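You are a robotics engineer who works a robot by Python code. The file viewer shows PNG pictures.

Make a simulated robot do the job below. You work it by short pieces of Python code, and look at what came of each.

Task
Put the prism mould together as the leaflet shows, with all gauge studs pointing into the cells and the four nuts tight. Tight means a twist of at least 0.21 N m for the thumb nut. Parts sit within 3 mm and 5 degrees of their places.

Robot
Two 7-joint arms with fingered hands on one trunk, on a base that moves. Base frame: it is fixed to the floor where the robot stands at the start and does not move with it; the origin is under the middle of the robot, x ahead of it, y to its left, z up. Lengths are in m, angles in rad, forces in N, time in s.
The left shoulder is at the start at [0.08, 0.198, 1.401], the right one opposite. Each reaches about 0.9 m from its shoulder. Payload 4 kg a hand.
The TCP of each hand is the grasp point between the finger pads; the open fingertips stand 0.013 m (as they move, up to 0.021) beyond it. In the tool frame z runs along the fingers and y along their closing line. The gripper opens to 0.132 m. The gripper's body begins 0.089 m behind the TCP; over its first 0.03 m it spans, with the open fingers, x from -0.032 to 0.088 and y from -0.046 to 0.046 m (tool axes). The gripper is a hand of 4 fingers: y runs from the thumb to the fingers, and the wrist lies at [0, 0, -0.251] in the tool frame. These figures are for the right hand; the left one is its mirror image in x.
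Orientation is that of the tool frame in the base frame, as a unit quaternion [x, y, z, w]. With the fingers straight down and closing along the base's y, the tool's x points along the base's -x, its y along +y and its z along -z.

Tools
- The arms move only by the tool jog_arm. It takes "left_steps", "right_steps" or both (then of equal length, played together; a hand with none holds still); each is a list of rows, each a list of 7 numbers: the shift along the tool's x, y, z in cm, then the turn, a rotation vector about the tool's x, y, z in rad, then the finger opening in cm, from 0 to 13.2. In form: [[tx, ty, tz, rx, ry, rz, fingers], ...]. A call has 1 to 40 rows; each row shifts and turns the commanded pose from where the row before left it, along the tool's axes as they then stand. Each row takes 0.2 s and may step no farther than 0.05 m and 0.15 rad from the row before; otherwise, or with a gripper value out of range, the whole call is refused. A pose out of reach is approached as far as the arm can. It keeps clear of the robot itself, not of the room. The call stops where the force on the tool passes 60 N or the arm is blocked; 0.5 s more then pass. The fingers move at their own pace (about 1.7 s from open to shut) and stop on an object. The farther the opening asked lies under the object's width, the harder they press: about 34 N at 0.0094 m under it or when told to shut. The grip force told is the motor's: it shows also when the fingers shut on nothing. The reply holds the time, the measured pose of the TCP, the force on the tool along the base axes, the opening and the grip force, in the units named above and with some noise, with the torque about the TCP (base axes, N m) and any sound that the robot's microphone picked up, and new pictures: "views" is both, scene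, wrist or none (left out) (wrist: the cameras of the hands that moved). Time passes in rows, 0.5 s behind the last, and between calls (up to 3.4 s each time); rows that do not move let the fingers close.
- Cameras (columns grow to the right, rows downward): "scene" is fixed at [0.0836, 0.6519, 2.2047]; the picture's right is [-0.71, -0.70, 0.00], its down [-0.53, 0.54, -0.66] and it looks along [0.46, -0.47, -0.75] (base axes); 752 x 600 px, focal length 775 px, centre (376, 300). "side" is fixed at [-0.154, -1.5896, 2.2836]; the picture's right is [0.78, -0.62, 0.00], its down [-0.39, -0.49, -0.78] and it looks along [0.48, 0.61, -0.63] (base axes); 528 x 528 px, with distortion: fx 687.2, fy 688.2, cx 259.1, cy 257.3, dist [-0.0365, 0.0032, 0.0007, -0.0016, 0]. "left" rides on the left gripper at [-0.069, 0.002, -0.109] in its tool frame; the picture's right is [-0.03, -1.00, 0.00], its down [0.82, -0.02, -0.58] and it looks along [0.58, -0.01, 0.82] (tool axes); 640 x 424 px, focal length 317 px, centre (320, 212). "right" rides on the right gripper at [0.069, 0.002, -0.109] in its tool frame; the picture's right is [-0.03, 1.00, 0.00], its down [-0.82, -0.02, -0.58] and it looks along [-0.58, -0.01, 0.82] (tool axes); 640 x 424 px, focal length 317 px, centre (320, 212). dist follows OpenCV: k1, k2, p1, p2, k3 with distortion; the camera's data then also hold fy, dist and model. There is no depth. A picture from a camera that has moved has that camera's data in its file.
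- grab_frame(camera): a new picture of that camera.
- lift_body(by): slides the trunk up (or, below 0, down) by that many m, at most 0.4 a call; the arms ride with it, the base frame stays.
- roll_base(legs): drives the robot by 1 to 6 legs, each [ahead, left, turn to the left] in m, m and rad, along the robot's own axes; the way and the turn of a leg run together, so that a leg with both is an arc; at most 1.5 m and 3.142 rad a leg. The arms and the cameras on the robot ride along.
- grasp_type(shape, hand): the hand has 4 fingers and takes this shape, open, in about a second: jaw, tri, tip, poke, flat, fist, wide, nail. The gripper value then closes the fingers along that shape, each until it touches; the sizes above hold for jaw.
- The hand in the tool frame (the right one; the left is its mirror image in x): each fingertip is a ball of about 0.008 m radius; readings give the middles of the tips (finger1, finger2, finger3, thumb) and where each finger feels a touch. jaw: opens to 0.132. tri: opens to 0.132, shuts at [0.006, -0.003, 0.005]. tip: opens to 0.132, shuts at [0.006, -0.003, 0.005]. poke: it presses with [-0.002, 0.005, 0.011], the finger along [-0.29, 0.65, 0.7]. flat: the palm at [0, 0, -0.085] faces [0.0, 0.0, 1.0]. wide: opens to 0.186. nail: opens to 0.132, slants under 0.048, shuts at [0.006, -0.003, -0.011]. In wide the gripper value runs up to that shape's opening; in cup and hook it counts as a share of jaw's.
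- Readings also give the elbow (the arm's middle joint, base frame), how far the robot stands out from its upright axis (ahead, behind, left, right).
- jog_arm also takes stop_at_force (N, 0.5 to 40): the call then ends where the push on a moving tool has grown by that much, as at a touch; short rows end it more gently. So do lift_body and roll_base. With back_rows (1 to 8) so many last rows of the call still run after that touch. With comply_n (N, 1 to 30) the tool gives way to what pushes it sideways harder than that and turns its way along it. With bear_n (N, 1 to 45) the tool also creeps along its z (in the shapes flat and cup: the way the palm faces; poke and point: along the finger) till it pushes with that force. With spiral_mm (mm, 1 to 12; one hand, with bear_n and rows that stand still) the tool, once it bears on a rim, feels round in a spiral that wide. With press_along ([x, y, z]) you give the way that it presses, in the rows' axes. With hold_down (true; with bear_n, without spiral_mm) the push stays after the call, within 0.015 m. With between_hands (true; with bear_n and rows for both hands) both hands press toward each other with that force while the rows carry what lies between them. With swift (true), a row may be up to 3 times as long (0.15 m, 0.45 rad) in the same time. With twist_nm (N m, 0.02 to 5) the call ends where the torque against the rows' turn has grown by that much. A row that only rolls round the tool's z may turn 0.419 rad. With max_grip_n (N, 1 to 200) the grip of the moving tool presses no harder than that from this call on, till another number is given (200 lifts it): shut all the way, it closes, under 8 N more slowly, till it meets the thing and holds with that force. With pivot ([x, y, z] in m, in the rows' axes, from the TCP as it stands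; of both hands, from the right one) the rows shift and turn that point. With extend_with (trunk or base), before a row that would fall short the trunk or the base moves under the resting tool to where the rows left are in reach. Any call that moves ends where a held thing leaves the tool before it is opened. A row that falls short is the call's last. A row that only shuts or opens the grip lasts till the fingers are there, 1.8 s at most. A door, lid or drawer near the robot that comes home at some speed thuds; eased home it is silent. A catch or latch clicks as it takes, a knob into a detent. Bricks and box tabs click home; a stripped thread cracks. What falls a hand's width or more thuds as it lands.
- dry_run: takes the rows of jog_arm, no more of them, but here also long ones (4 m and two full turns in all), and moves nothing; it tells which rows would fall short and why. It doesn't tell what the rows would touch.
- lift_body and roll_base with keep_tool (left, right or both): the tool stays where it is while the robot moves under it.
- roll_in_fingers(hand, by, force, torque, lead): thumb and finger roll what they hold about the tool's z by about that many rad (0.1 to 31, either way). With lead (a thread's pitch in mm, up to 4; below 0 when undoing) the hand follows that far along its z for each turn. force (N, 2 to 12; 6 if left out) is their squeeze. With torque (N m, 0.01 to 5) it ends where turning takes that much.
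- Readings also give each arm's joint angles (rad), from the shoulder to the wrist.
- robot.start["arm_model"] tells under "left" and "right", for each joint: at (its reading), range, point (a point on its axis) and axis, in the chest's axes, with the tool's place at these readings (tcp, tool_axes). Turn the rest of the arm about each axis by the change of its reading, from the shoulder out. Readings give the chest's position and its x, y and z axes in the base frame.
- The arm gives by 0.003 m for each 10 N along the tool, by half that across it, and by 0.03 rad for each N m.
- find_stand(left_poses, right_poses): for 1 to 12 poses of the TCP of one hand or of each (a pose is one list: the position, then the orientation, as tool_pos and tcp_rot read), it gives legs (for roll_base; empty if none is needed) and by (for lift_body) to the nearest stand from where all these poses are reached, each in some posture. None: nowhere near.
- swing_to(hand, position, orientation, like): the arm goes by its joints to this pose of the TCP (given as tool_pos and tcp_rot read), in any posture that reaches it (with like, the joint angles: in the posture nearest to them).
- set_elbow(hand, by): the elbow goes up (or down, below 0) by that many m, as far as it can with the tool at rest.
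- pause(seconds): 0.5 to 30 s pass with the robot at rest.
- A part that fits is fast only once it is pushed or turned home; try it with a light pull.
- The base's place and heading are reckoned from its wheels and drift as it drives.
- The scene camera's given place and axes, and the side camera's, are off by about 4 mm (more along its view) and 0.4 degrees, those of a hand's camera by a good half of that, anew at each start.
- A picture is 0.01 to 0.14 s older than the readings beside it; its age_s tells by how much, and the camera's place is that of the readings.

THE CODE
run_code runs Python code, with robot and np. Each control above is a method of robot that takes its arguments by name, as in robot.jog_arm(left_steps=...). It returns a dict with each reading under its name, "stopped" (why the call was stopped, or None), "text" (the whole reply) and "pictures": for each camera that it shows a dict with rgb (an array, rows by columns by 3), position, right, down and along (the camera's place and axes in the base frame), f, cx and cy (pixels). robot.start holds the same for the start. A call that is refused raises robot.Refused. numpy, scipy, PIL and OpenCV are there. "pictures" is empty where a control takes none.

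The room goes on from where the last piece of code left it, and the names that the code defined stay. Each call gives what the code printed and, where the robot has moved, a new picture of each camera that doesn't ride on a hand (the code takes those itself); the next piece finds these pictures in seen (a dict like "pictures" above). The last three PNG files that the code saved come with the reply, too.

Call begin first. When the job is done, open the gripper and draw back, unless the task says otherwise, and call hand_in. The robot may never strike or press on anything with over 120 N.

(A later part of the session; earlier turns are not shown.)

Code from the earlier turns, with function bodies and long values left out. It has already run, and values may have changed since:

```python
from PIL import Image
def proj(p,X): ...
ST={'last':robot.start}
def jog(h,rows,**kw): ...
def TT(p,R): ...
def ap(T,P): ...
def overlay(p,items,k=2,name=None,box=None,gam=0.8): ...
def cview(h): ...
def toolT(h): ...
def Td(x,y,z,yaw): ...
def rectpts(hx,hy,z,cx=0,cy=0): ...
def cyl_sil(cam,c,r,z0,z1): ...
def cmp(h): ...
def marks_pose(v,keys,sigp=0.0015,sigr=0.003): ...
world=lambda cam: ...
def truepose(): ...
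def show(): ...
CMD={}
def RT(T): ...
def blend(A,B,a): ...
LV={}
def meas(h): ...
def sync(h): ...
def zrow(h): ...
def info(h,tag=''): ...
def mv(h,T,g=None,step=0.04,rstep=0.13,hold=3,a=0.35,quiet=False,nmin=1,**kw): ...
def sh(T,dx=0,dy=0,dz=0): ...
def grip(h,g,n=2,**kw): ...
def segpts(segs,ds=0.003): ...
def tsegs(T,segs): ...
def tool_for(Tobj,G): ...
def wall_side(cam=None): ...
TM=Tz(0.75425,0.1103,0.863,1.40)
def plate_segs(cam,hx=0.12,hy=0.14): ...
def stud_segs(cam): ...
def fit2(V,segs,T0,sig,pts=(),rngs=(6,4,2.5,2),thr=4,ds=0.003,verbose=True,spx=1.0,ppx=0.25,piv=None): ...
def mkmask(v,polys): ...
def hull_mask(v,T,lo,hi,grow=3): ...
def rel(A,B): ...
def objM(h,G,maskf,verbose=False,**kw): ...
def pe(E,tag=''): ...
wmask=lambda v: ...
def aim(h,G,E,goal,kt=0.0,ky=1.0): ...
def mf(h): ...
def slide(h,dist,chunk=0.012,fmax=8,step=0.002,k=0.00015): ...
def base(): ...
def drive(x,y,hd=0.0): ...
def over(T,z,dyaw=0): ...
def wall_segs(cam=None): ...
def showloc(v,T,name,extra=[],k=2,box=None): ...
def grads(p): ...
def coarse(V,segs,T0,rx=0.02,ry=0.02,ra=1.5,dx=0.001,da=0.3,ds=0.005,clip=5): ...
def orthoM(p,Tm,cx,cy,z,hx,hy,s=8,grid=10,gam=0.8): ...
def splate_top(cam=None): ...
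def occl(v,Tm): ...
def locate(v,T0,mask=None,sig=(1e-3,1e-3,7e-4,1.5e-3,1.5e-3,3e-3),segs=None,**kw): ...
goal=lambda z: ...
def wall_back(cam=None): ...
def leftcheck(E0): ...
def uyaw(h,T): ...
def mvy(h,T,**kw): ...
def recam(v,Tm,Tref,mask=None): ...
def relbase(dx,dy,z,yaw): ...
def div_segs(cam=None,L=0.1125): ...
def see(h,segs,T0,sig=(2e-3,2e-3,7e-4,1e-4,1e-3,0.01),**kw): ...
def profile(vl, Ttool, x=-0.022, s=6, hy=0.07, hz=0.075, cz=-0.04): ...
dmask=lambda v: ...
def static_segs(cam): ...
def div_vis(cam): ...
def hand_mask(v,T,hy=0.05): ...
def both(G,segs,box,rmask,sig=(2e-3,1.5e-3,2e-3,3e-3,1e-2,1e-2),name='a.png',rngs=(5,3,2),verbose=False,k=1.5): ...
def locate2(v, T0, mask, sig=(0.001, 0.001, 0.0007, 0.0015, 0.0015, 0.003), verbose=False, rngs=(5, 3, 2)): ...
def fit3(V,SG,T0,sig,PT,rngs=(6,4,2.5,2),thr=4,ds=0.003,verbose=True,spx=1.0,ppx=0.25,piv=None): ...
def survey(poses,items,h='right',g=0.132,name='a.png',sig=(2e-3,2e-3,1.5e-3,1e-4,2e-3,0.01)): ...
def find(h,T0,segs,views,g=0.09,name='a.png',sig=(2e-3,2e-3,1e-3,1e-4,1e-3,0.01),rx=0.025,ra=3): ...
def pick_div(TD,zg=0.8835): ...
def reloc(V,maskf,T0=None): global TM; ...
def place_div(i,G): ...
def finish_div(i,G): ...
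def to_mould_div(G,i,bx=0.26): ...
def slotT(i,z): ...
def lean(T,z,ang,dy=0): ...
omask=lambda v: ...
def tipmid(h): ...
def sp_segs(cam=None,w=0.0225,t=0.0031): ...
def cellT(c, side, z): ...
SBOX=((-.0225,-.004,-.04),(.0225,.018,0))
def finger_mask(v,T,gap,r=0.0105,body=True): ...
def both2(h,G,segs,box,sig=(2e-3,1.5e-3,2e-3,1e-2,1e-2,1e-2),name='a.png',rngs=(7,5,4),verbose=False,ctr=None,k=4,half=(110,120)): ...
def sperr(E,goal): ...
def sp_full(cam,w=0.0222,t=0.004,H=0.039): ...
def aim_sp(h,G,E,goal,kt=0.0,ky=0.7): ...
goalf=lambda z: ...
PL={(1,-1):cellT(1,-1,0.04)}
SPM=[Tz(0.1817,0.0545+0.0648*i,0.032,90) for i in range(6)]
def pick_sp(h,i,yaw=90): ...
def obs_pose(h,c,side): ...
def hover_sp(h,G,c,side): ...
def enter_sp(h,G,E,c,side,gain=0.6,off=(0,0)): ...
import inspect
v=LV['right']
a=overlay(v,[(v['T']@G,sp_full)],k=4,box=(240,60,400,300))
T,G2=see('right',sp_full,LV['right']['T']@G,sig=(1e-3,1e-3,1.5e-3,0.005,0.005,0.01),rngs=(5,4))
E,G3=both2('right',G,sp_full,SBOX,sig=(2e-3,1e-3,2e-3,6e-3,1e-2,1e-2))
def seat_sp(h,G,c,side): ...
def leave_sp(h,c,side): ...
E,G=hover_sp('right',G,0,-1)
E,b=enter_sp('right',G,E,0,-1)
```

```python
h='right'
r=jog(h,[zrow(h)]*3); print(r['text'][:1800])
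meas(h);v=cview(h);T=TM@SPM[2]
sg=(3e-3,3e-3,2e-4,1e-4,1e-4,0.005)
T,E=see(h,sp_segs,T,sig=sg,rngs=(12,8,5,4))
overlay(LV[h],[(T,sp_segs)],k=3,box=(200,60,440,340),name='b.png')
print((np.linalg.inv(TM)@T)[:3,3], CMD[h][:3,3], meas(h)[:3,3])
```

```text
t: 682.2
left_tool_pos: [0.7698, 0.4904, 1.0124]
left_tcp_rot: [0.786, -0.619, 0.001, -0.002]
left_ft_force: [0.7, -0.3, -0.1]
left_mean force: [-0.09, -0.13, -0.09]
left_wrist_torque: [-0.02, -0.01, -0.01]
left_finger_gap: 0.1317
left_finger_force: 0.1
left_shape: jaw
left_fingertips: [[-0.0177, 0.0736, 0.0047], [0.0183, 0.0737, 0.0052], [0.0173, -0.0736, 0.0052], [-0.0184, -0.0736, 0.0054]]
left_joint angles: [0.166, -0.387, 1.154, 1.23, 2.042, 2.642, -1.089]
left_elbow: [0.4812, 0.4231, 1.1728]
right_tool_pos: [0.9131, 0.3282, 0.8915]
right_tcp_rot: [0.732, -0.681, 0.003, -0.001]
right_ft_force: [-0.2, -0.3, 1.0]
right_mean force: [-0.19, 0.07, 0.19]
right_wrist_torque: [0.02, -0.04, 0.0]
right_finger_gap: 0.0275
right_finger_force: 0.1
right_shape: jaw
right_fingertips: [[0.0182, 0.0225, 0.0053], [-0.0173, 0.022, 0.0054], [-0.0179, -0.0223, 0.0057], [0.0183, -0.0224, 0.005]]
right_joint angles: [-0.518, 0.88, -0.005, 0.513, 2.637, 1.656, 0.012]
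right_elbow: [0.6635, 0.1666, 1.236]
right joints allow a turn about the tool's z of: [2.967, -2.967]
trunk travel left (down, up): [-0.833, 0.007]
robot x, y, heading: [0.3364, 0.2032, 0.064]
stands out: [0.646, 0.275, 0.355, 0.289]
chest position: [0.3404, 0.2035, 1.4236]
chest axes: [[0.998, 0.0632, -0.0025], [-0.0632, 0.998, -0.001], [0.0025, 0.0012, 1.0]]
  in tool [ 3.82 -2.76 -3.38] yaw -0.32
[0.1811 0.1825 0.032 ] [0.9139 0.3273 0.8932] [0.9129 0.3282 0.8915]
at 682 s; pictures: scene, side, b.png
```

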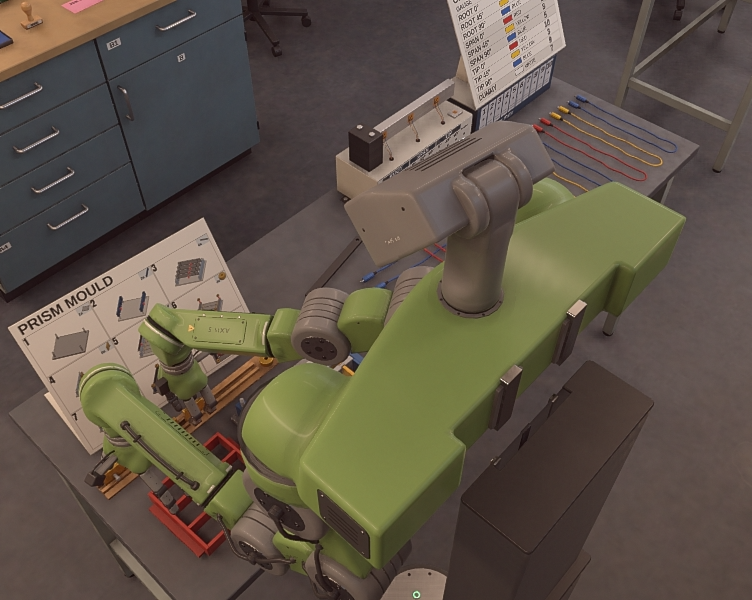

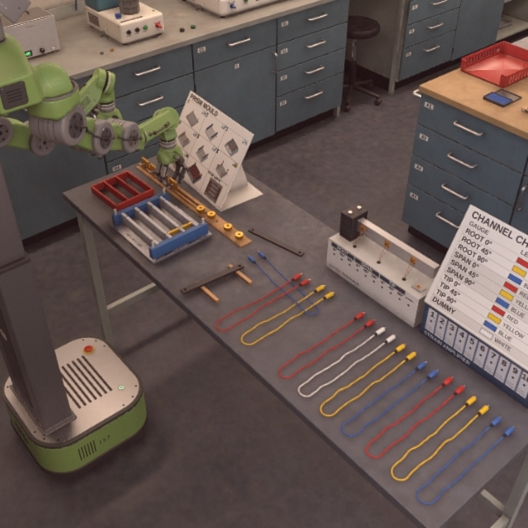

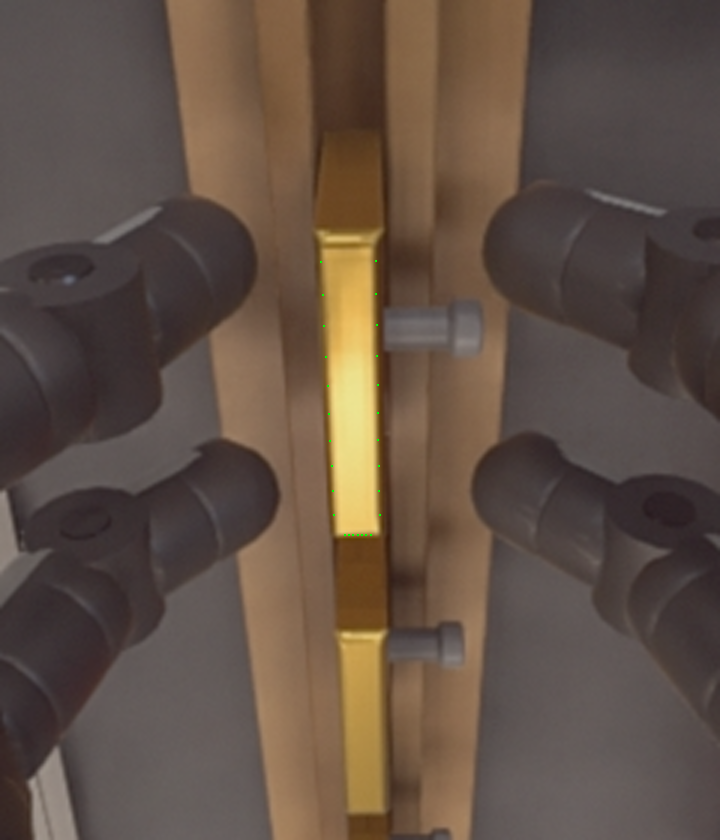

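```python
for it in range(2):
    M=LV[h]['T'];d=T[:3,3]-M[:3,3];d[2]+=-0.001
    r=mv(h,sh(CMD[h],*d),step=0.002,a=0,stop_at_force=4)
    T,E=see(h,sp_segs,T,sig=sg,rngs=(8,5,4))
    if abs(E[0,3])<0.0012 and abs(E[1,3])<0.0012: break
overlay(LV[h],[(T,sp_segs)],k=3,box=(200,60,440,340),name='b.png')
```

```text
right p [914.8 324.5 895.9] yaw 94.11 tilt [ 3. -4.] F [-0.9, -0.6, -0.2] T [0.0, -0.01, -0.03] gap 27.5 gf 0 
  in tool [ 0.06 -0.54  0.92] yaw -0.31
at 684 s; pictures: scene, side, b.png
```

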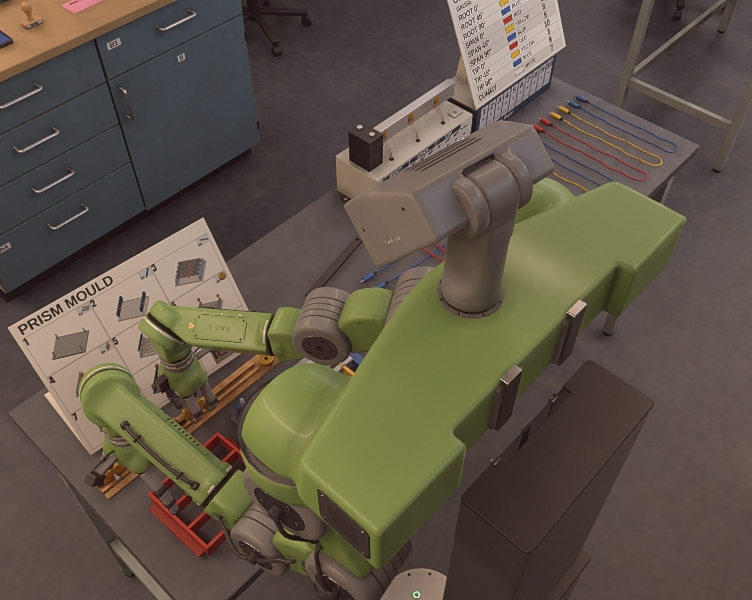

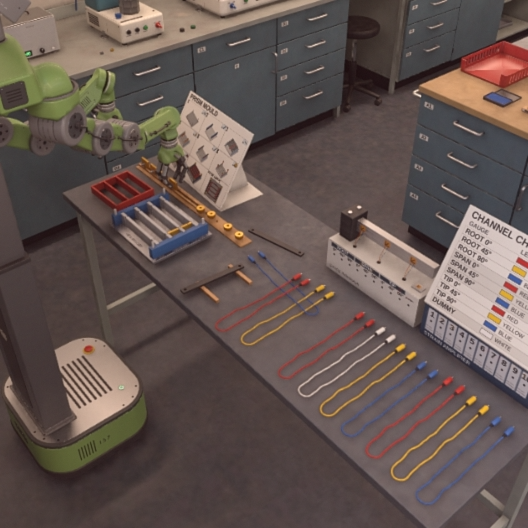

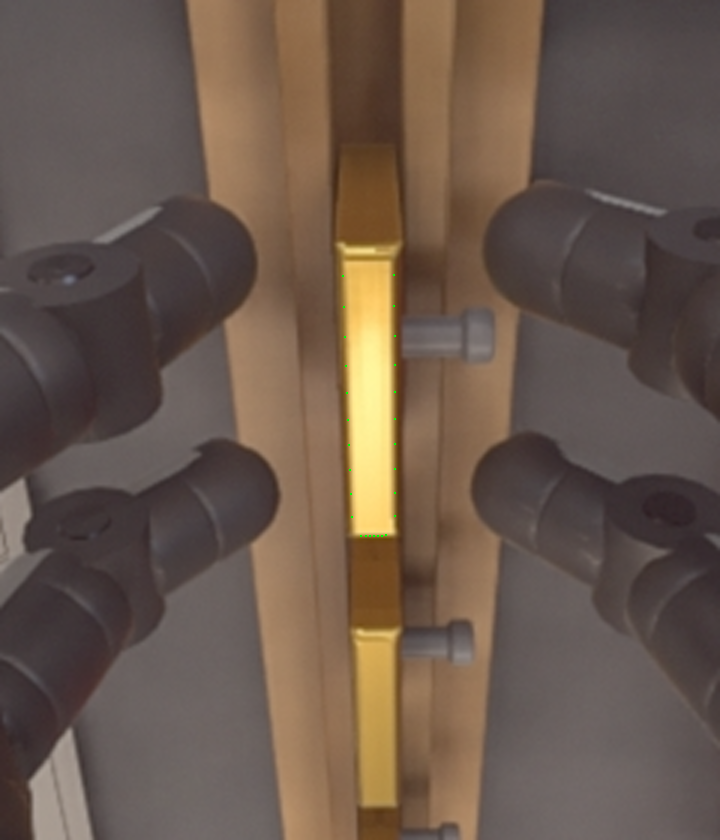

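```python
r=mv(h,sh(CMD[h],dz=-0.0025),step=0.002,a=0,stop_at_force=4)
T,E=see(h,sp_segs,T,sig=sg,rngs=(6,4))
def finish_pick(h,T):
    grip(h,0.013,n=1);grip(h,0.0,n=3);T,G=see(h,sp_segs,T,sig=(1e-3,1.5e-3,3e-4,1e-4,1e-4,0.01),rngs=(5,4))
    r=mv(h,sh(CMD[h],dz=0.016),step=0.004,hold=3,stop_at_force=6,quiet=True);assert not r['stopped']
    mv(h,sh(CMD[h],dz=0.075),step=0.02,hold=4,quiet=True);print(mf(h),ST['last'][h+'_finger_gap'])
    T,G=see(h,sp_full,LV[h]['T']@G,sig=(1e-3,1e-3,7e-4,0.005,0.003,0.01),rngs=(5,4))
    overlay(LV[h],[(T,sp_full)],k=4,box=(240,60,400,300),name='c.png')
    return G
assert abs(E[0,3])<0.002 and abs(E[1,3])<0.002
G=finish_pick(h,T)
```

```text
right p [916.2 324.2 893.4] yaw 94.17 tilt [ 5. -3.] F [0.1, 0.1, 0.3] T [-0.02, 0.01, 0.0] gap 27.5 gf 0 
  in tool [ 0.    0.45 -1.75] yaw -0.40
grip right p [916.2 324.2 893.4] yaw 94.17 tilt [ 5. -3.] F [0.2, 0.2, 0.5] T [-0.02, -0.02, 0.01] gap 12.3 gf 0 
grip right p [916.2 324.2 893.1] yaw 94.18 tilt [ 5. -3.] F [0.0, 0.6, 0.5] T [0.0, 0.02, 0.03] gap 4.0 gf 34 
  in tool [-0.82  0.88 -2.07] yaw 0.15
[-0.31  0.09 -1.09] 0.004
  in tool [-0.82  0.68 -2.27] yaw 0.92
at 691 s; pictures: scene, side, c.png
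```

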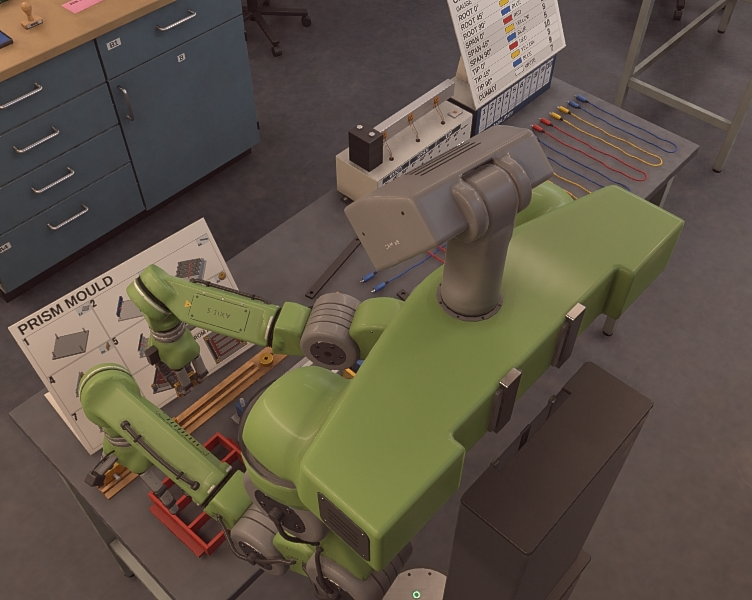

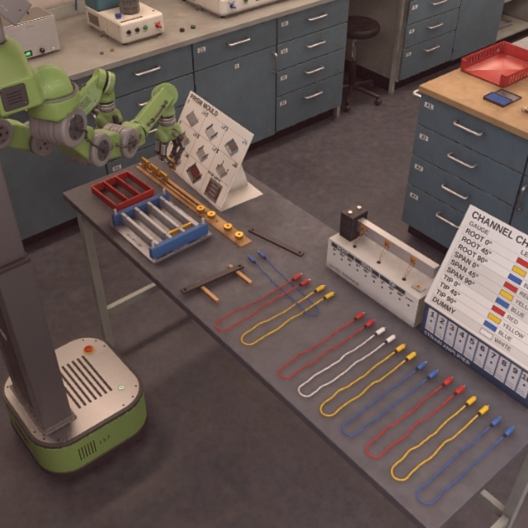

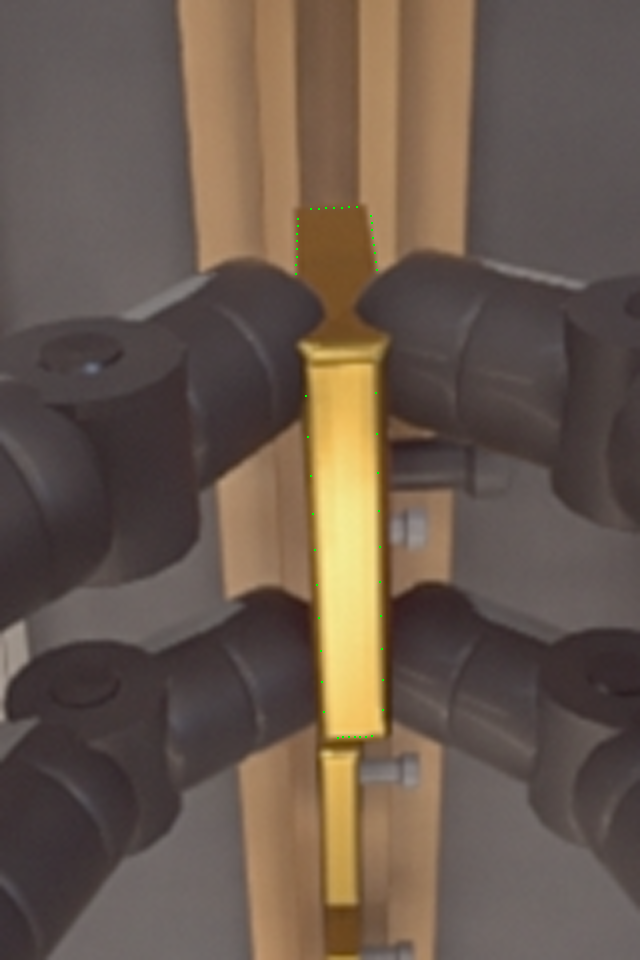

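```python
E,G=hover_sp('right',G,2,-1)
```

```text
bottom mm [-0.47 -0.21 48.67] rot deg [-0.05 -0.07 -0.03]
  bottom mm [-0.71  0.11 44.97] rot deg [-0.1  -0.07 -0.06]
  bottom mm [-0.48 -0.15 43.55] rot deg [-0.14 -0.07 -0.07]
at 703 s; pictures: scene, side, a.png
```

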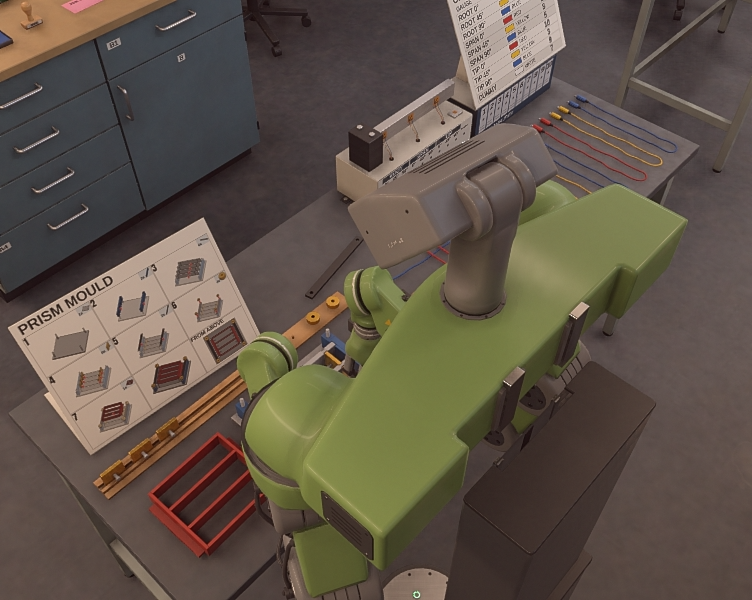

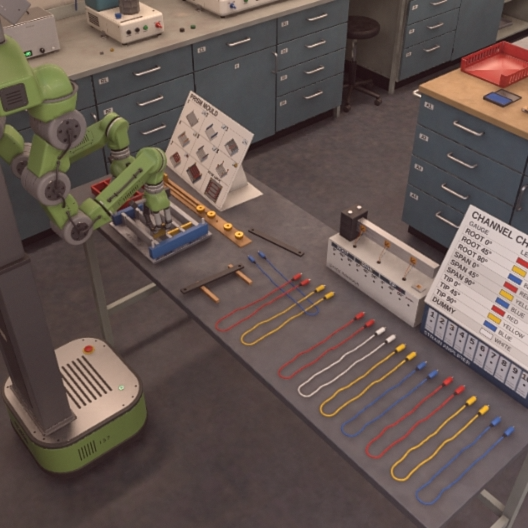

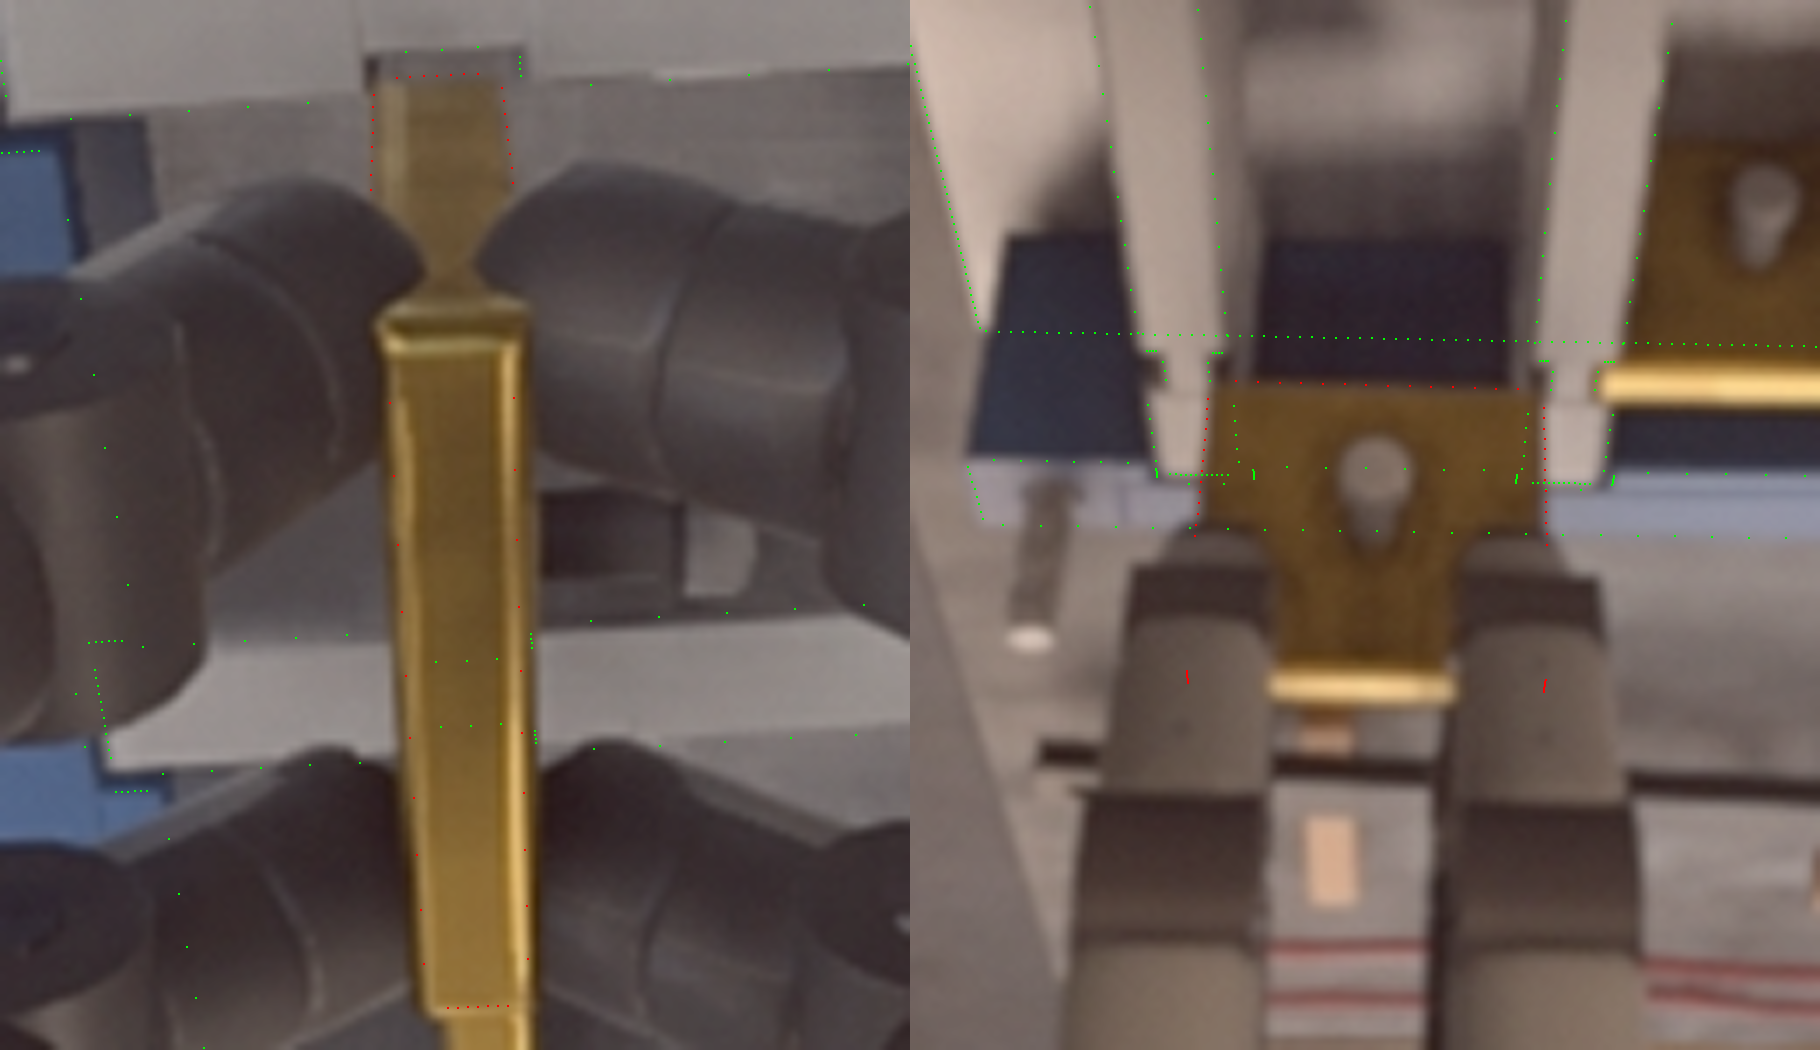

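```python
E,b=enter_sp('right',G,E,2,-1)
if b[2]<0.0385: seat_sp('right',G,2,-1)
```

```text
right p [700.1  42.9 932.9] yaw 1.72 tilt [-2.  6.] F [0.9, 0.0, -0.1] T [-0.02, -0.01, -0.04] gap 4.4 gf 34 
  bottom mm [-0.35  0.04 33.28] rot deg [-0.11 -0.11 -0.13]
 right p [700.1  42.9 927. ] yaw 1.65 tilt [-2.  8.] F [0.0, 0.6, -1.0] T [-0.02, 0.0, -0.01] gap 4.4 gf 34 
 right p [700.5  43.7 919.4] yaw 1.65 tilt [-2.  7.] F [0.6, 1.1, -1.7] T [0.0, -0.04, -0.02] gap 4.4 gf 34 
 right p [700.1  43.1 918.5] yaw 1.72 tilt [-3.  5.] F [1.2, 0.4, -1.8] T [0.03, -0.05, -0.02] gap 4.2 gf 34 
grip right p [700.   43.1 919. ] yaw 1.71 tilt [-3.  5.] F [-0.2, 0.7, -0.4] T [-0.01, 0.0, -0.01] gap 14.3 gf 0 
grip right p [700.1  43.8 918.8] yaw 1.71 tilt [-3.  5.] F [-1.0, -0.1, 1.6] T [-0.01, -0.03, -0.02] gap 21.9 gf 0 
weight [-0.06  0.05  0.51]
weight [ 0.12 -0.13  0.35]
at 714 s; pictures: scene, side, a.png, b.png
```

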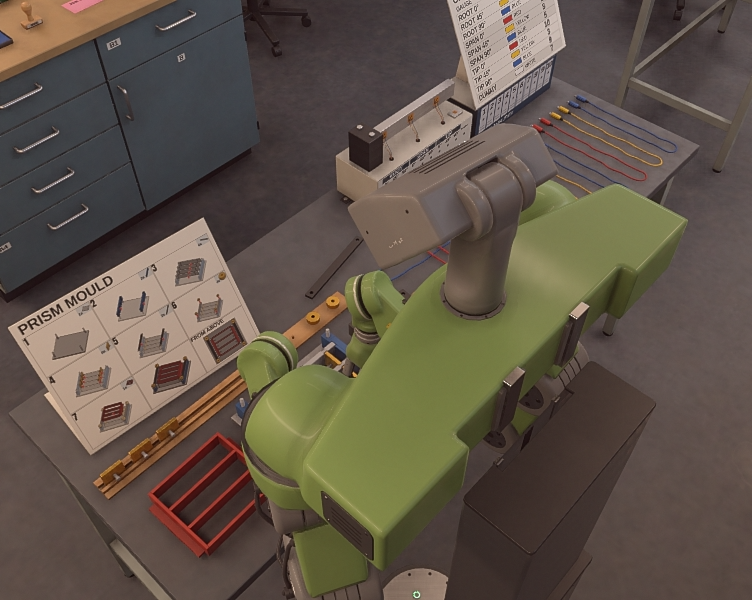

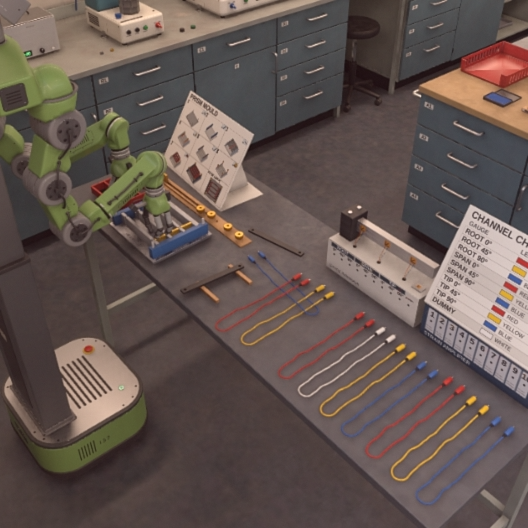

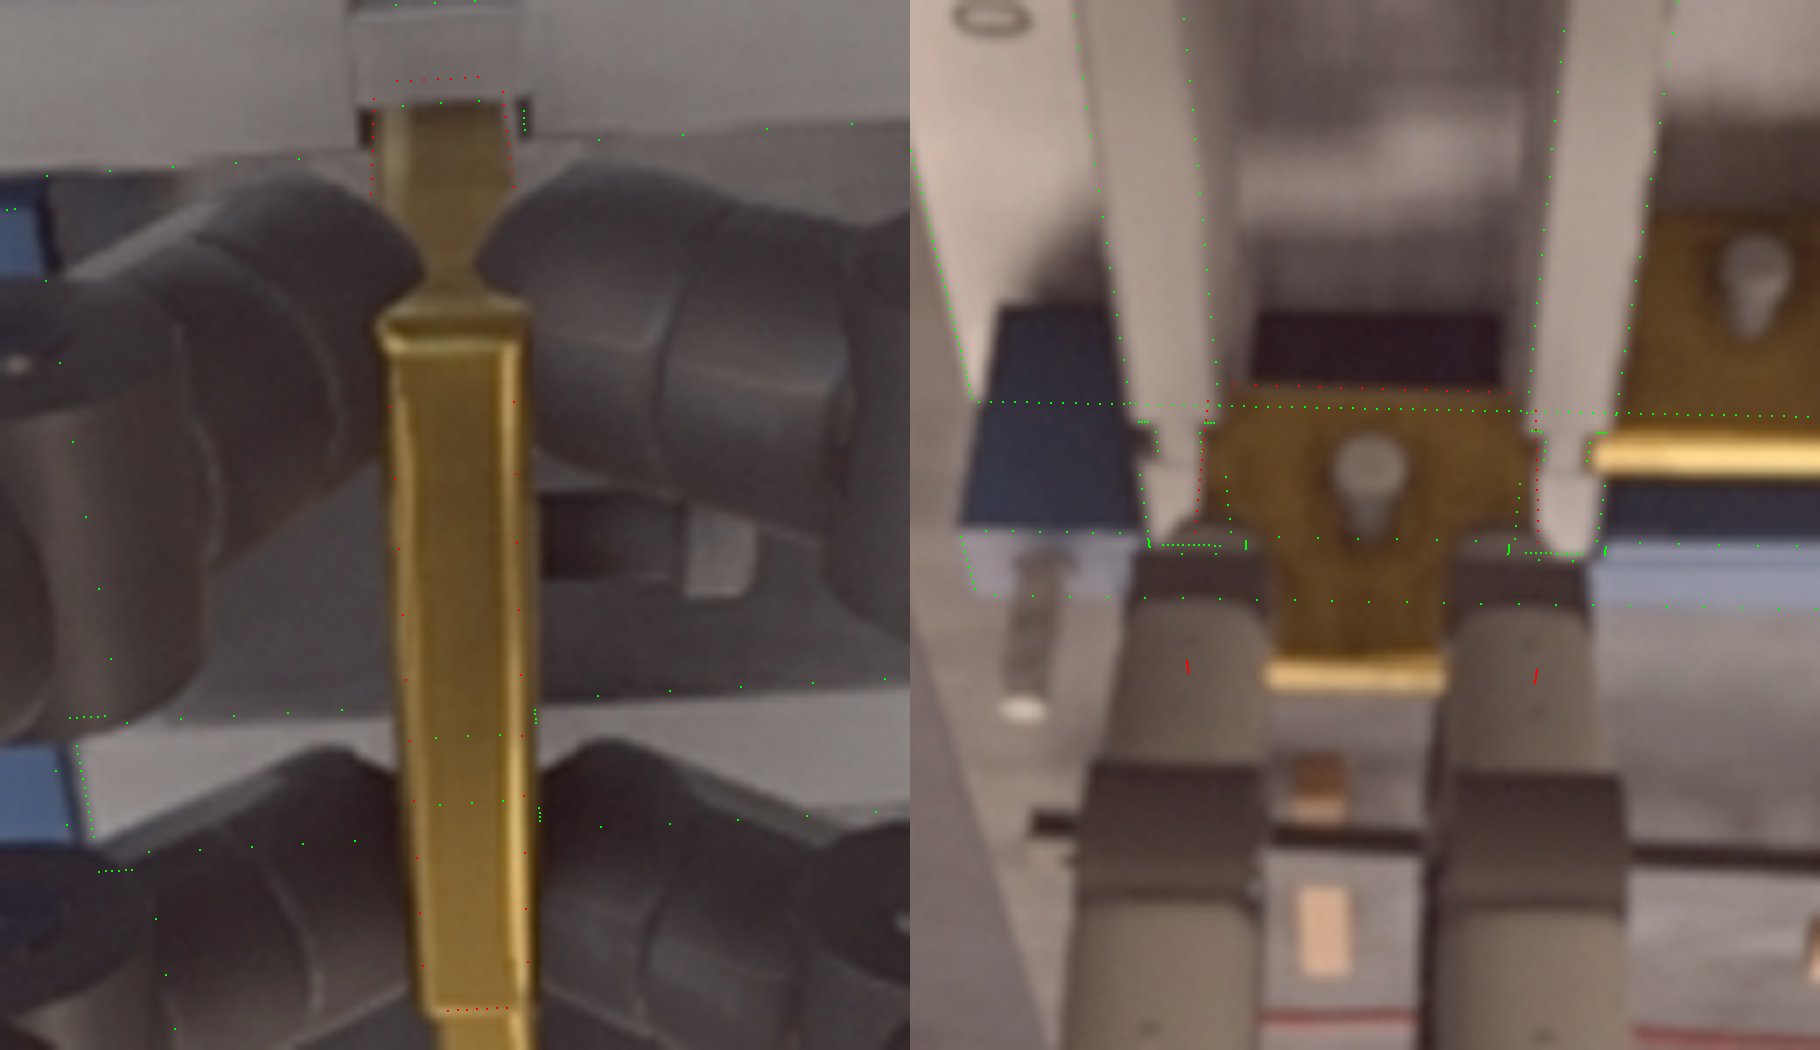

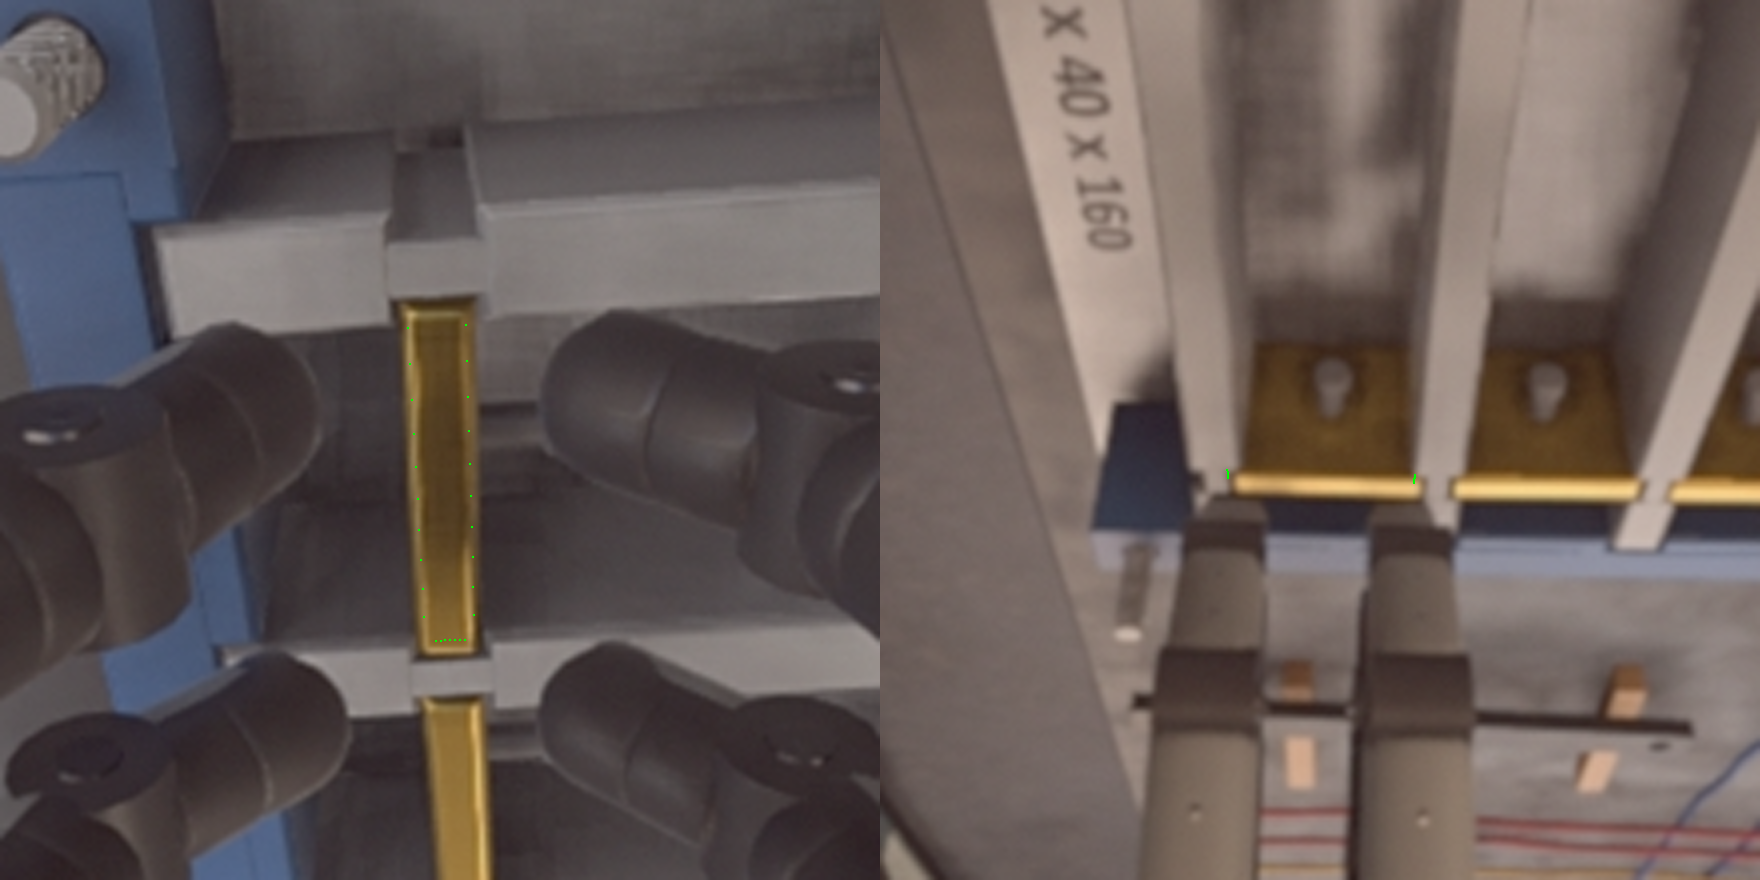

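```python
leave_sp('right',2,-1)
mv('right',TM@Td(0.0,-0.22,0.15,40),g=0.132,quiet=True)
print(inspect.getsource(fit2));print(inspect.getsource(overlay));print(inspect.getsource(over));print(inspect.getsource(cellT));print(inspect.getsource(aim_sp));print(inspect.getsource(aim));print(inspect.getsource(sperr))
print(sp_segs);print(sp_full)
h='left';T=TM@SPM[3]
mv(h,TM@Td(0.0,0.15,0.14,90),quiet=True)
mvy(h,over(T,T[2,3]+0.06,0),g=0.028)
v=cview(h)
overlay(v,[(T,sp_segs)],k=2,name='a.png')
```

```text
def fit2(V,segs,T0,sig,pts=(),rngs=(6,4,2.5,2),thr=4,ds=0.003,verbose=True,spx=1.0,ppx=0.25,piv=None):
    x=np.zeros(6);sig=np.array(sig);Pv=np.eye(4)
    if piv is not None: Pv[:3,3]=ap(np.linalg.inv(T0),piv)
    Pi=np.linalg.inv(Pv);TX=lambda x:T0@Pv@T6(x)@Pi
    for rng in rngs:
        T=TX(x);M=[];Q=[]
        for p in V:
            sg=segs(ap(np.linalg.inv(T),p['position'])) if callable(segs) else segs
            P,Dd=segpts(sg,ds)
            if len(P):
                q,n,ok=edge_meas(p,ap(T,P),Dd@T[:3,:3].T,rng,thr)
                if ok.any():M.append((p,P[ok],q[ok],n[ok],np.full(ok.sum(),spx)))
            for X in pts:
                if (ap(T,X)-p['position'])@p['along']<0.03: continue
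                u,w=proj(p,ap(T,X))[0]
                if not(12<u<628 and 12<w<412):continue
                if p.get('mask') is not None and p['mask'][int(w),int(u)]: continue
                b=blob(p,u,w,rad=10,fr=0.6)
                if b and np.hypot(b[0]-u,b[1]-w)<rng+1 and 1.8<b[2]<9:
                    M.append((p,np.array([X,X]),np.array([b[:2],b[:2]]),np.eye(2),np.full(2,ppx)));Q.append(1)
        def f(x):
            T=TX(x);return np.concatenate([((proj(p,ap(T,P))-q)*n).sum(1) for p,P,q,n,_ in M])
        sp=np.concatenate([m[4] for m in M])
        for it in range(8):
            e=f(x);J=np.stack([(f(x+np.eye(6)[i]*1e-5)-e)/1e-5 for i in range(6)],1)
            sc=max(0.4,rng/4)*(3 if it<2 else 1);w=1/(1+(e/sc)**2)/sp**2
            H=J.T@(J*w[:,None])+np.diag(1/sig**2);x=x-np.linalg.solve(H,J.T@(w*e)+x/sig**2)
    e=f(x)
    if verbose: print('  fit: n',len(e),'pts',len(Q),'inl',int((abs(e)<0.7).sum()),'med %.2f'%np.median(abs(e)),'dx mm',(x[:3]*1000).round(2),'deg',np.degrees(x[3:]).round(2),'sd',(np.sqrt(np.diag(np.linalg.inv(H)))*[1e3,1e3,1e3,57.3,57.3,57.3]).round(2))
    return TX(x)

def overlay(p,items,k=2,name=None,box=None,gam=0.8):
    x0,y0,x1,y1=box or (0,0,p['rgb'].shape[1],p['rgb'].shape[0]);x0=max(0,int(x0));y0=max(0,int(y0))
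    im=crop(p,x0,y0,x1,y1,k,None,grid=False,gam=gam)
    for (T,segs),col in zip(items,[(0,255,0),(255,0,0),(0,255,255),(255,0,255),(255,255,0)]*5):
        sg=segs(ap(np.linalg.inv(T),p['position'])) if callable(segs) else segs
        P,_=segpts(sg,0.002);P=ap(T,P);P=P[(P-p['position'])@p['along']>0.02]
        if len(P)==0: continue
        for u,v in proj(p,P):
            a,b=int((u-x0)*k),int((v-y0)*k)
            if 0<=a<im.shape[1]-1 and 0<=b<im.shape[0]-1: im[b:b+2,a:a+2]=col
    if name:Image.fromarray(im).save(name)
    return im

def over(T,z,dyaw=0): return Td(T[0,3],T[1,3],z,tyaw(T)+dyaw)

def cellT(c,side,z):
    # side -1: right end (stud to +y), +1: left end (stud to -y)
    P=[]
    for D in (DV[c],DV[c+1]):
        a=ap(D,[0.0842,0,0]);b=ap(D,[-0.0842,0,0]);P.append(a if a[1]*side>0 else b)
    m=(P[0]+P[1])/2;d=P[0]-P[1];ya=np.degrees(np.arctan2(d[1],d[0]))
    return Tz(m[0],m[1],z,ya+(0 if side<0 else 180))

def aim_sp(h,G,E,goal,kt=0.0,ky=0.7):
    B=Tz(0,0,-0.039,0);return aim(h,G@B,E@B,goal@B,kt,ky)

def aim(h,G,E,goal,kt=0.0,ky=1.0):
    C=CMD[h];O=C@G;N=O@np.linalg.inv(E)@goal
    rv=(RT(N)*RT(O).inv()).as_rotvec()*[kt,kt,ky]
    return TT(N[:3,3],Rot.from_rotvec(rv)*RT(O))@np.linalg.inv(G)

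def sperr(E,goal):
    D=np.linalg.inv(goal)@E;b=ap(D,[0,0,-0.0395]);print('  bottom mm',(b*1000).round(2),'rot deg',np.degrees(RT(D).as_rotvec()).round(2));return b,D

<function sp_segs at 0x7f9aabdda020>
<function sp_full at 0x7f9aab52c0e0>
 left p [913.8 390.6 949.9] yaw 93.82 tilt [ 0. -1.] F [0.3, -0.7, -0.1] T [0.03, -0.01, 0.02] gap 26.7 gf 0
at 722 s; pictures: scene, side, a.png
```

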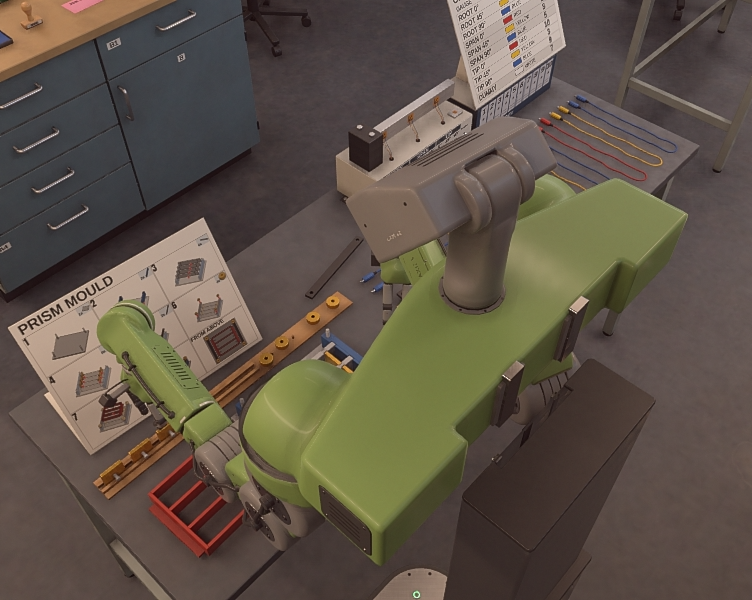

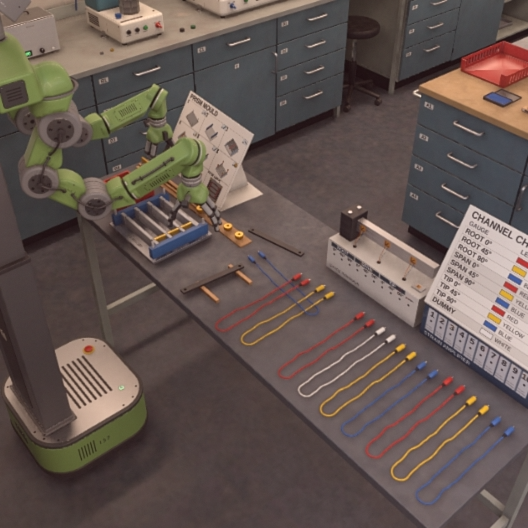

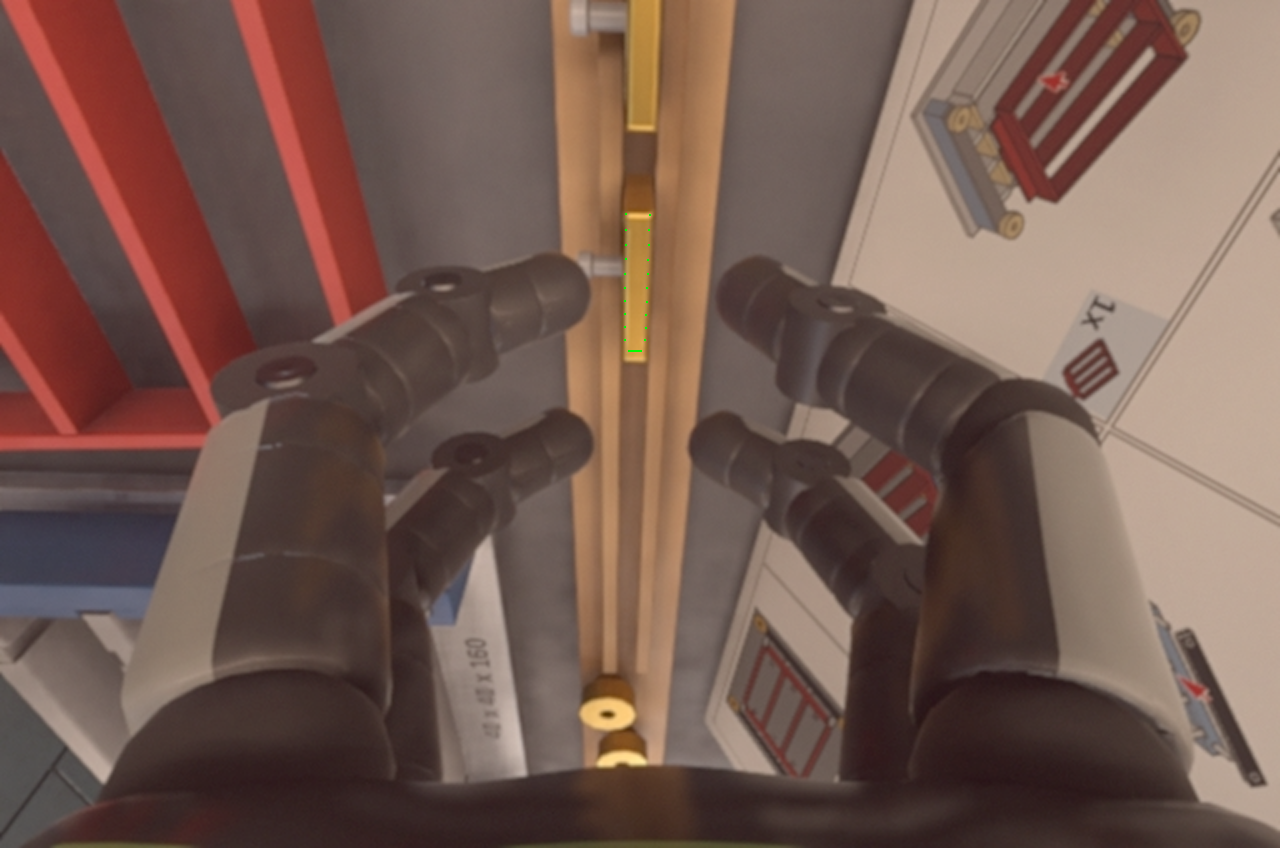

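```python
def pick_sp2(h,i,T=None):
    sg=(3e-3,3e-3,2e-4,1e-4,1e-4,0.005)
    if T is None:
        T=TM@SPM[i];mvy(h,over(T,T[2,3]+0.06,0),g=0.028,quiet=True)
    T,E=see(h,sp_segs,T,sig=sg,rngs=(9,6,4,3))
    r=mv(h,over(T,T[2,3]+0.022,0),step=0.01,quiet=True,stop_at_force=4);assert not r['stopped'];T,E=see(h,sp_segs,T,sig=sg,rngs=(7,5,4))
    overlay(LV[h],[(T,sp_segs)],k=3,box=(200,60,440,320),name='a.png')
    assert np.abs(E[:2,3]).max()<0.005
    for it in range(4):
        M=LV[h]['T'];d=T[:3,3]-M[:3,3];d[2]+=-0.002
        r=mv(h,sh(CMD[h],*d),step=0.004,a=0,stop_at_force=4,quiet=True);assert not r['stopped']
        T,E=see(h,sp_segs,T,sig=sg,rngs=(7,5,4))
        if abs(E[0,3])<0.0013 and abs(E[1,3])<0.0013 and -0.0035<E[2,3]<-0.0008: break
    overlay(LV[h],[(T,sp_segs)],k=3,box=(200,60,440,320),name='b.png')
    assert abs(E[0,3])<0.002 and abs(E[1,3])<0.002
    return finish_pick(h,T)
G=pick_sp2('left',3,T)
```

```text
in tool [ 2.74  1.76 54.97] yaw -0.08
  in tool [-1.53  1.24 20.87] yaw -0.14
  in tool [ 1.24  0.29 -2.56] yaw -0.14
grip left p [912.5 389.3 892.1] yaw 93.80 tilt [1. 0.] F [-1.1, 0.7, 1.0] T [0.0, -0.01, 0.0] gap 13.3 gf 0 
grip left p [912.2 389.  892.4] yaw 93.81 tilt [1. 0.] F [0.8, -0.3, -0.8] T [0.02, -0.02, 0.01] gap 4.4 gf 34 
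  in tool [ 2.74  0.92 -2.3 ] yaw -0.02
[-0.2   0.36 -1.03] 0.0044
  in tool [ 1.25  0.91 -3.72] yaw -0.27
at 732 s; pictures: scene, side, a.png, b.png, c.png
```

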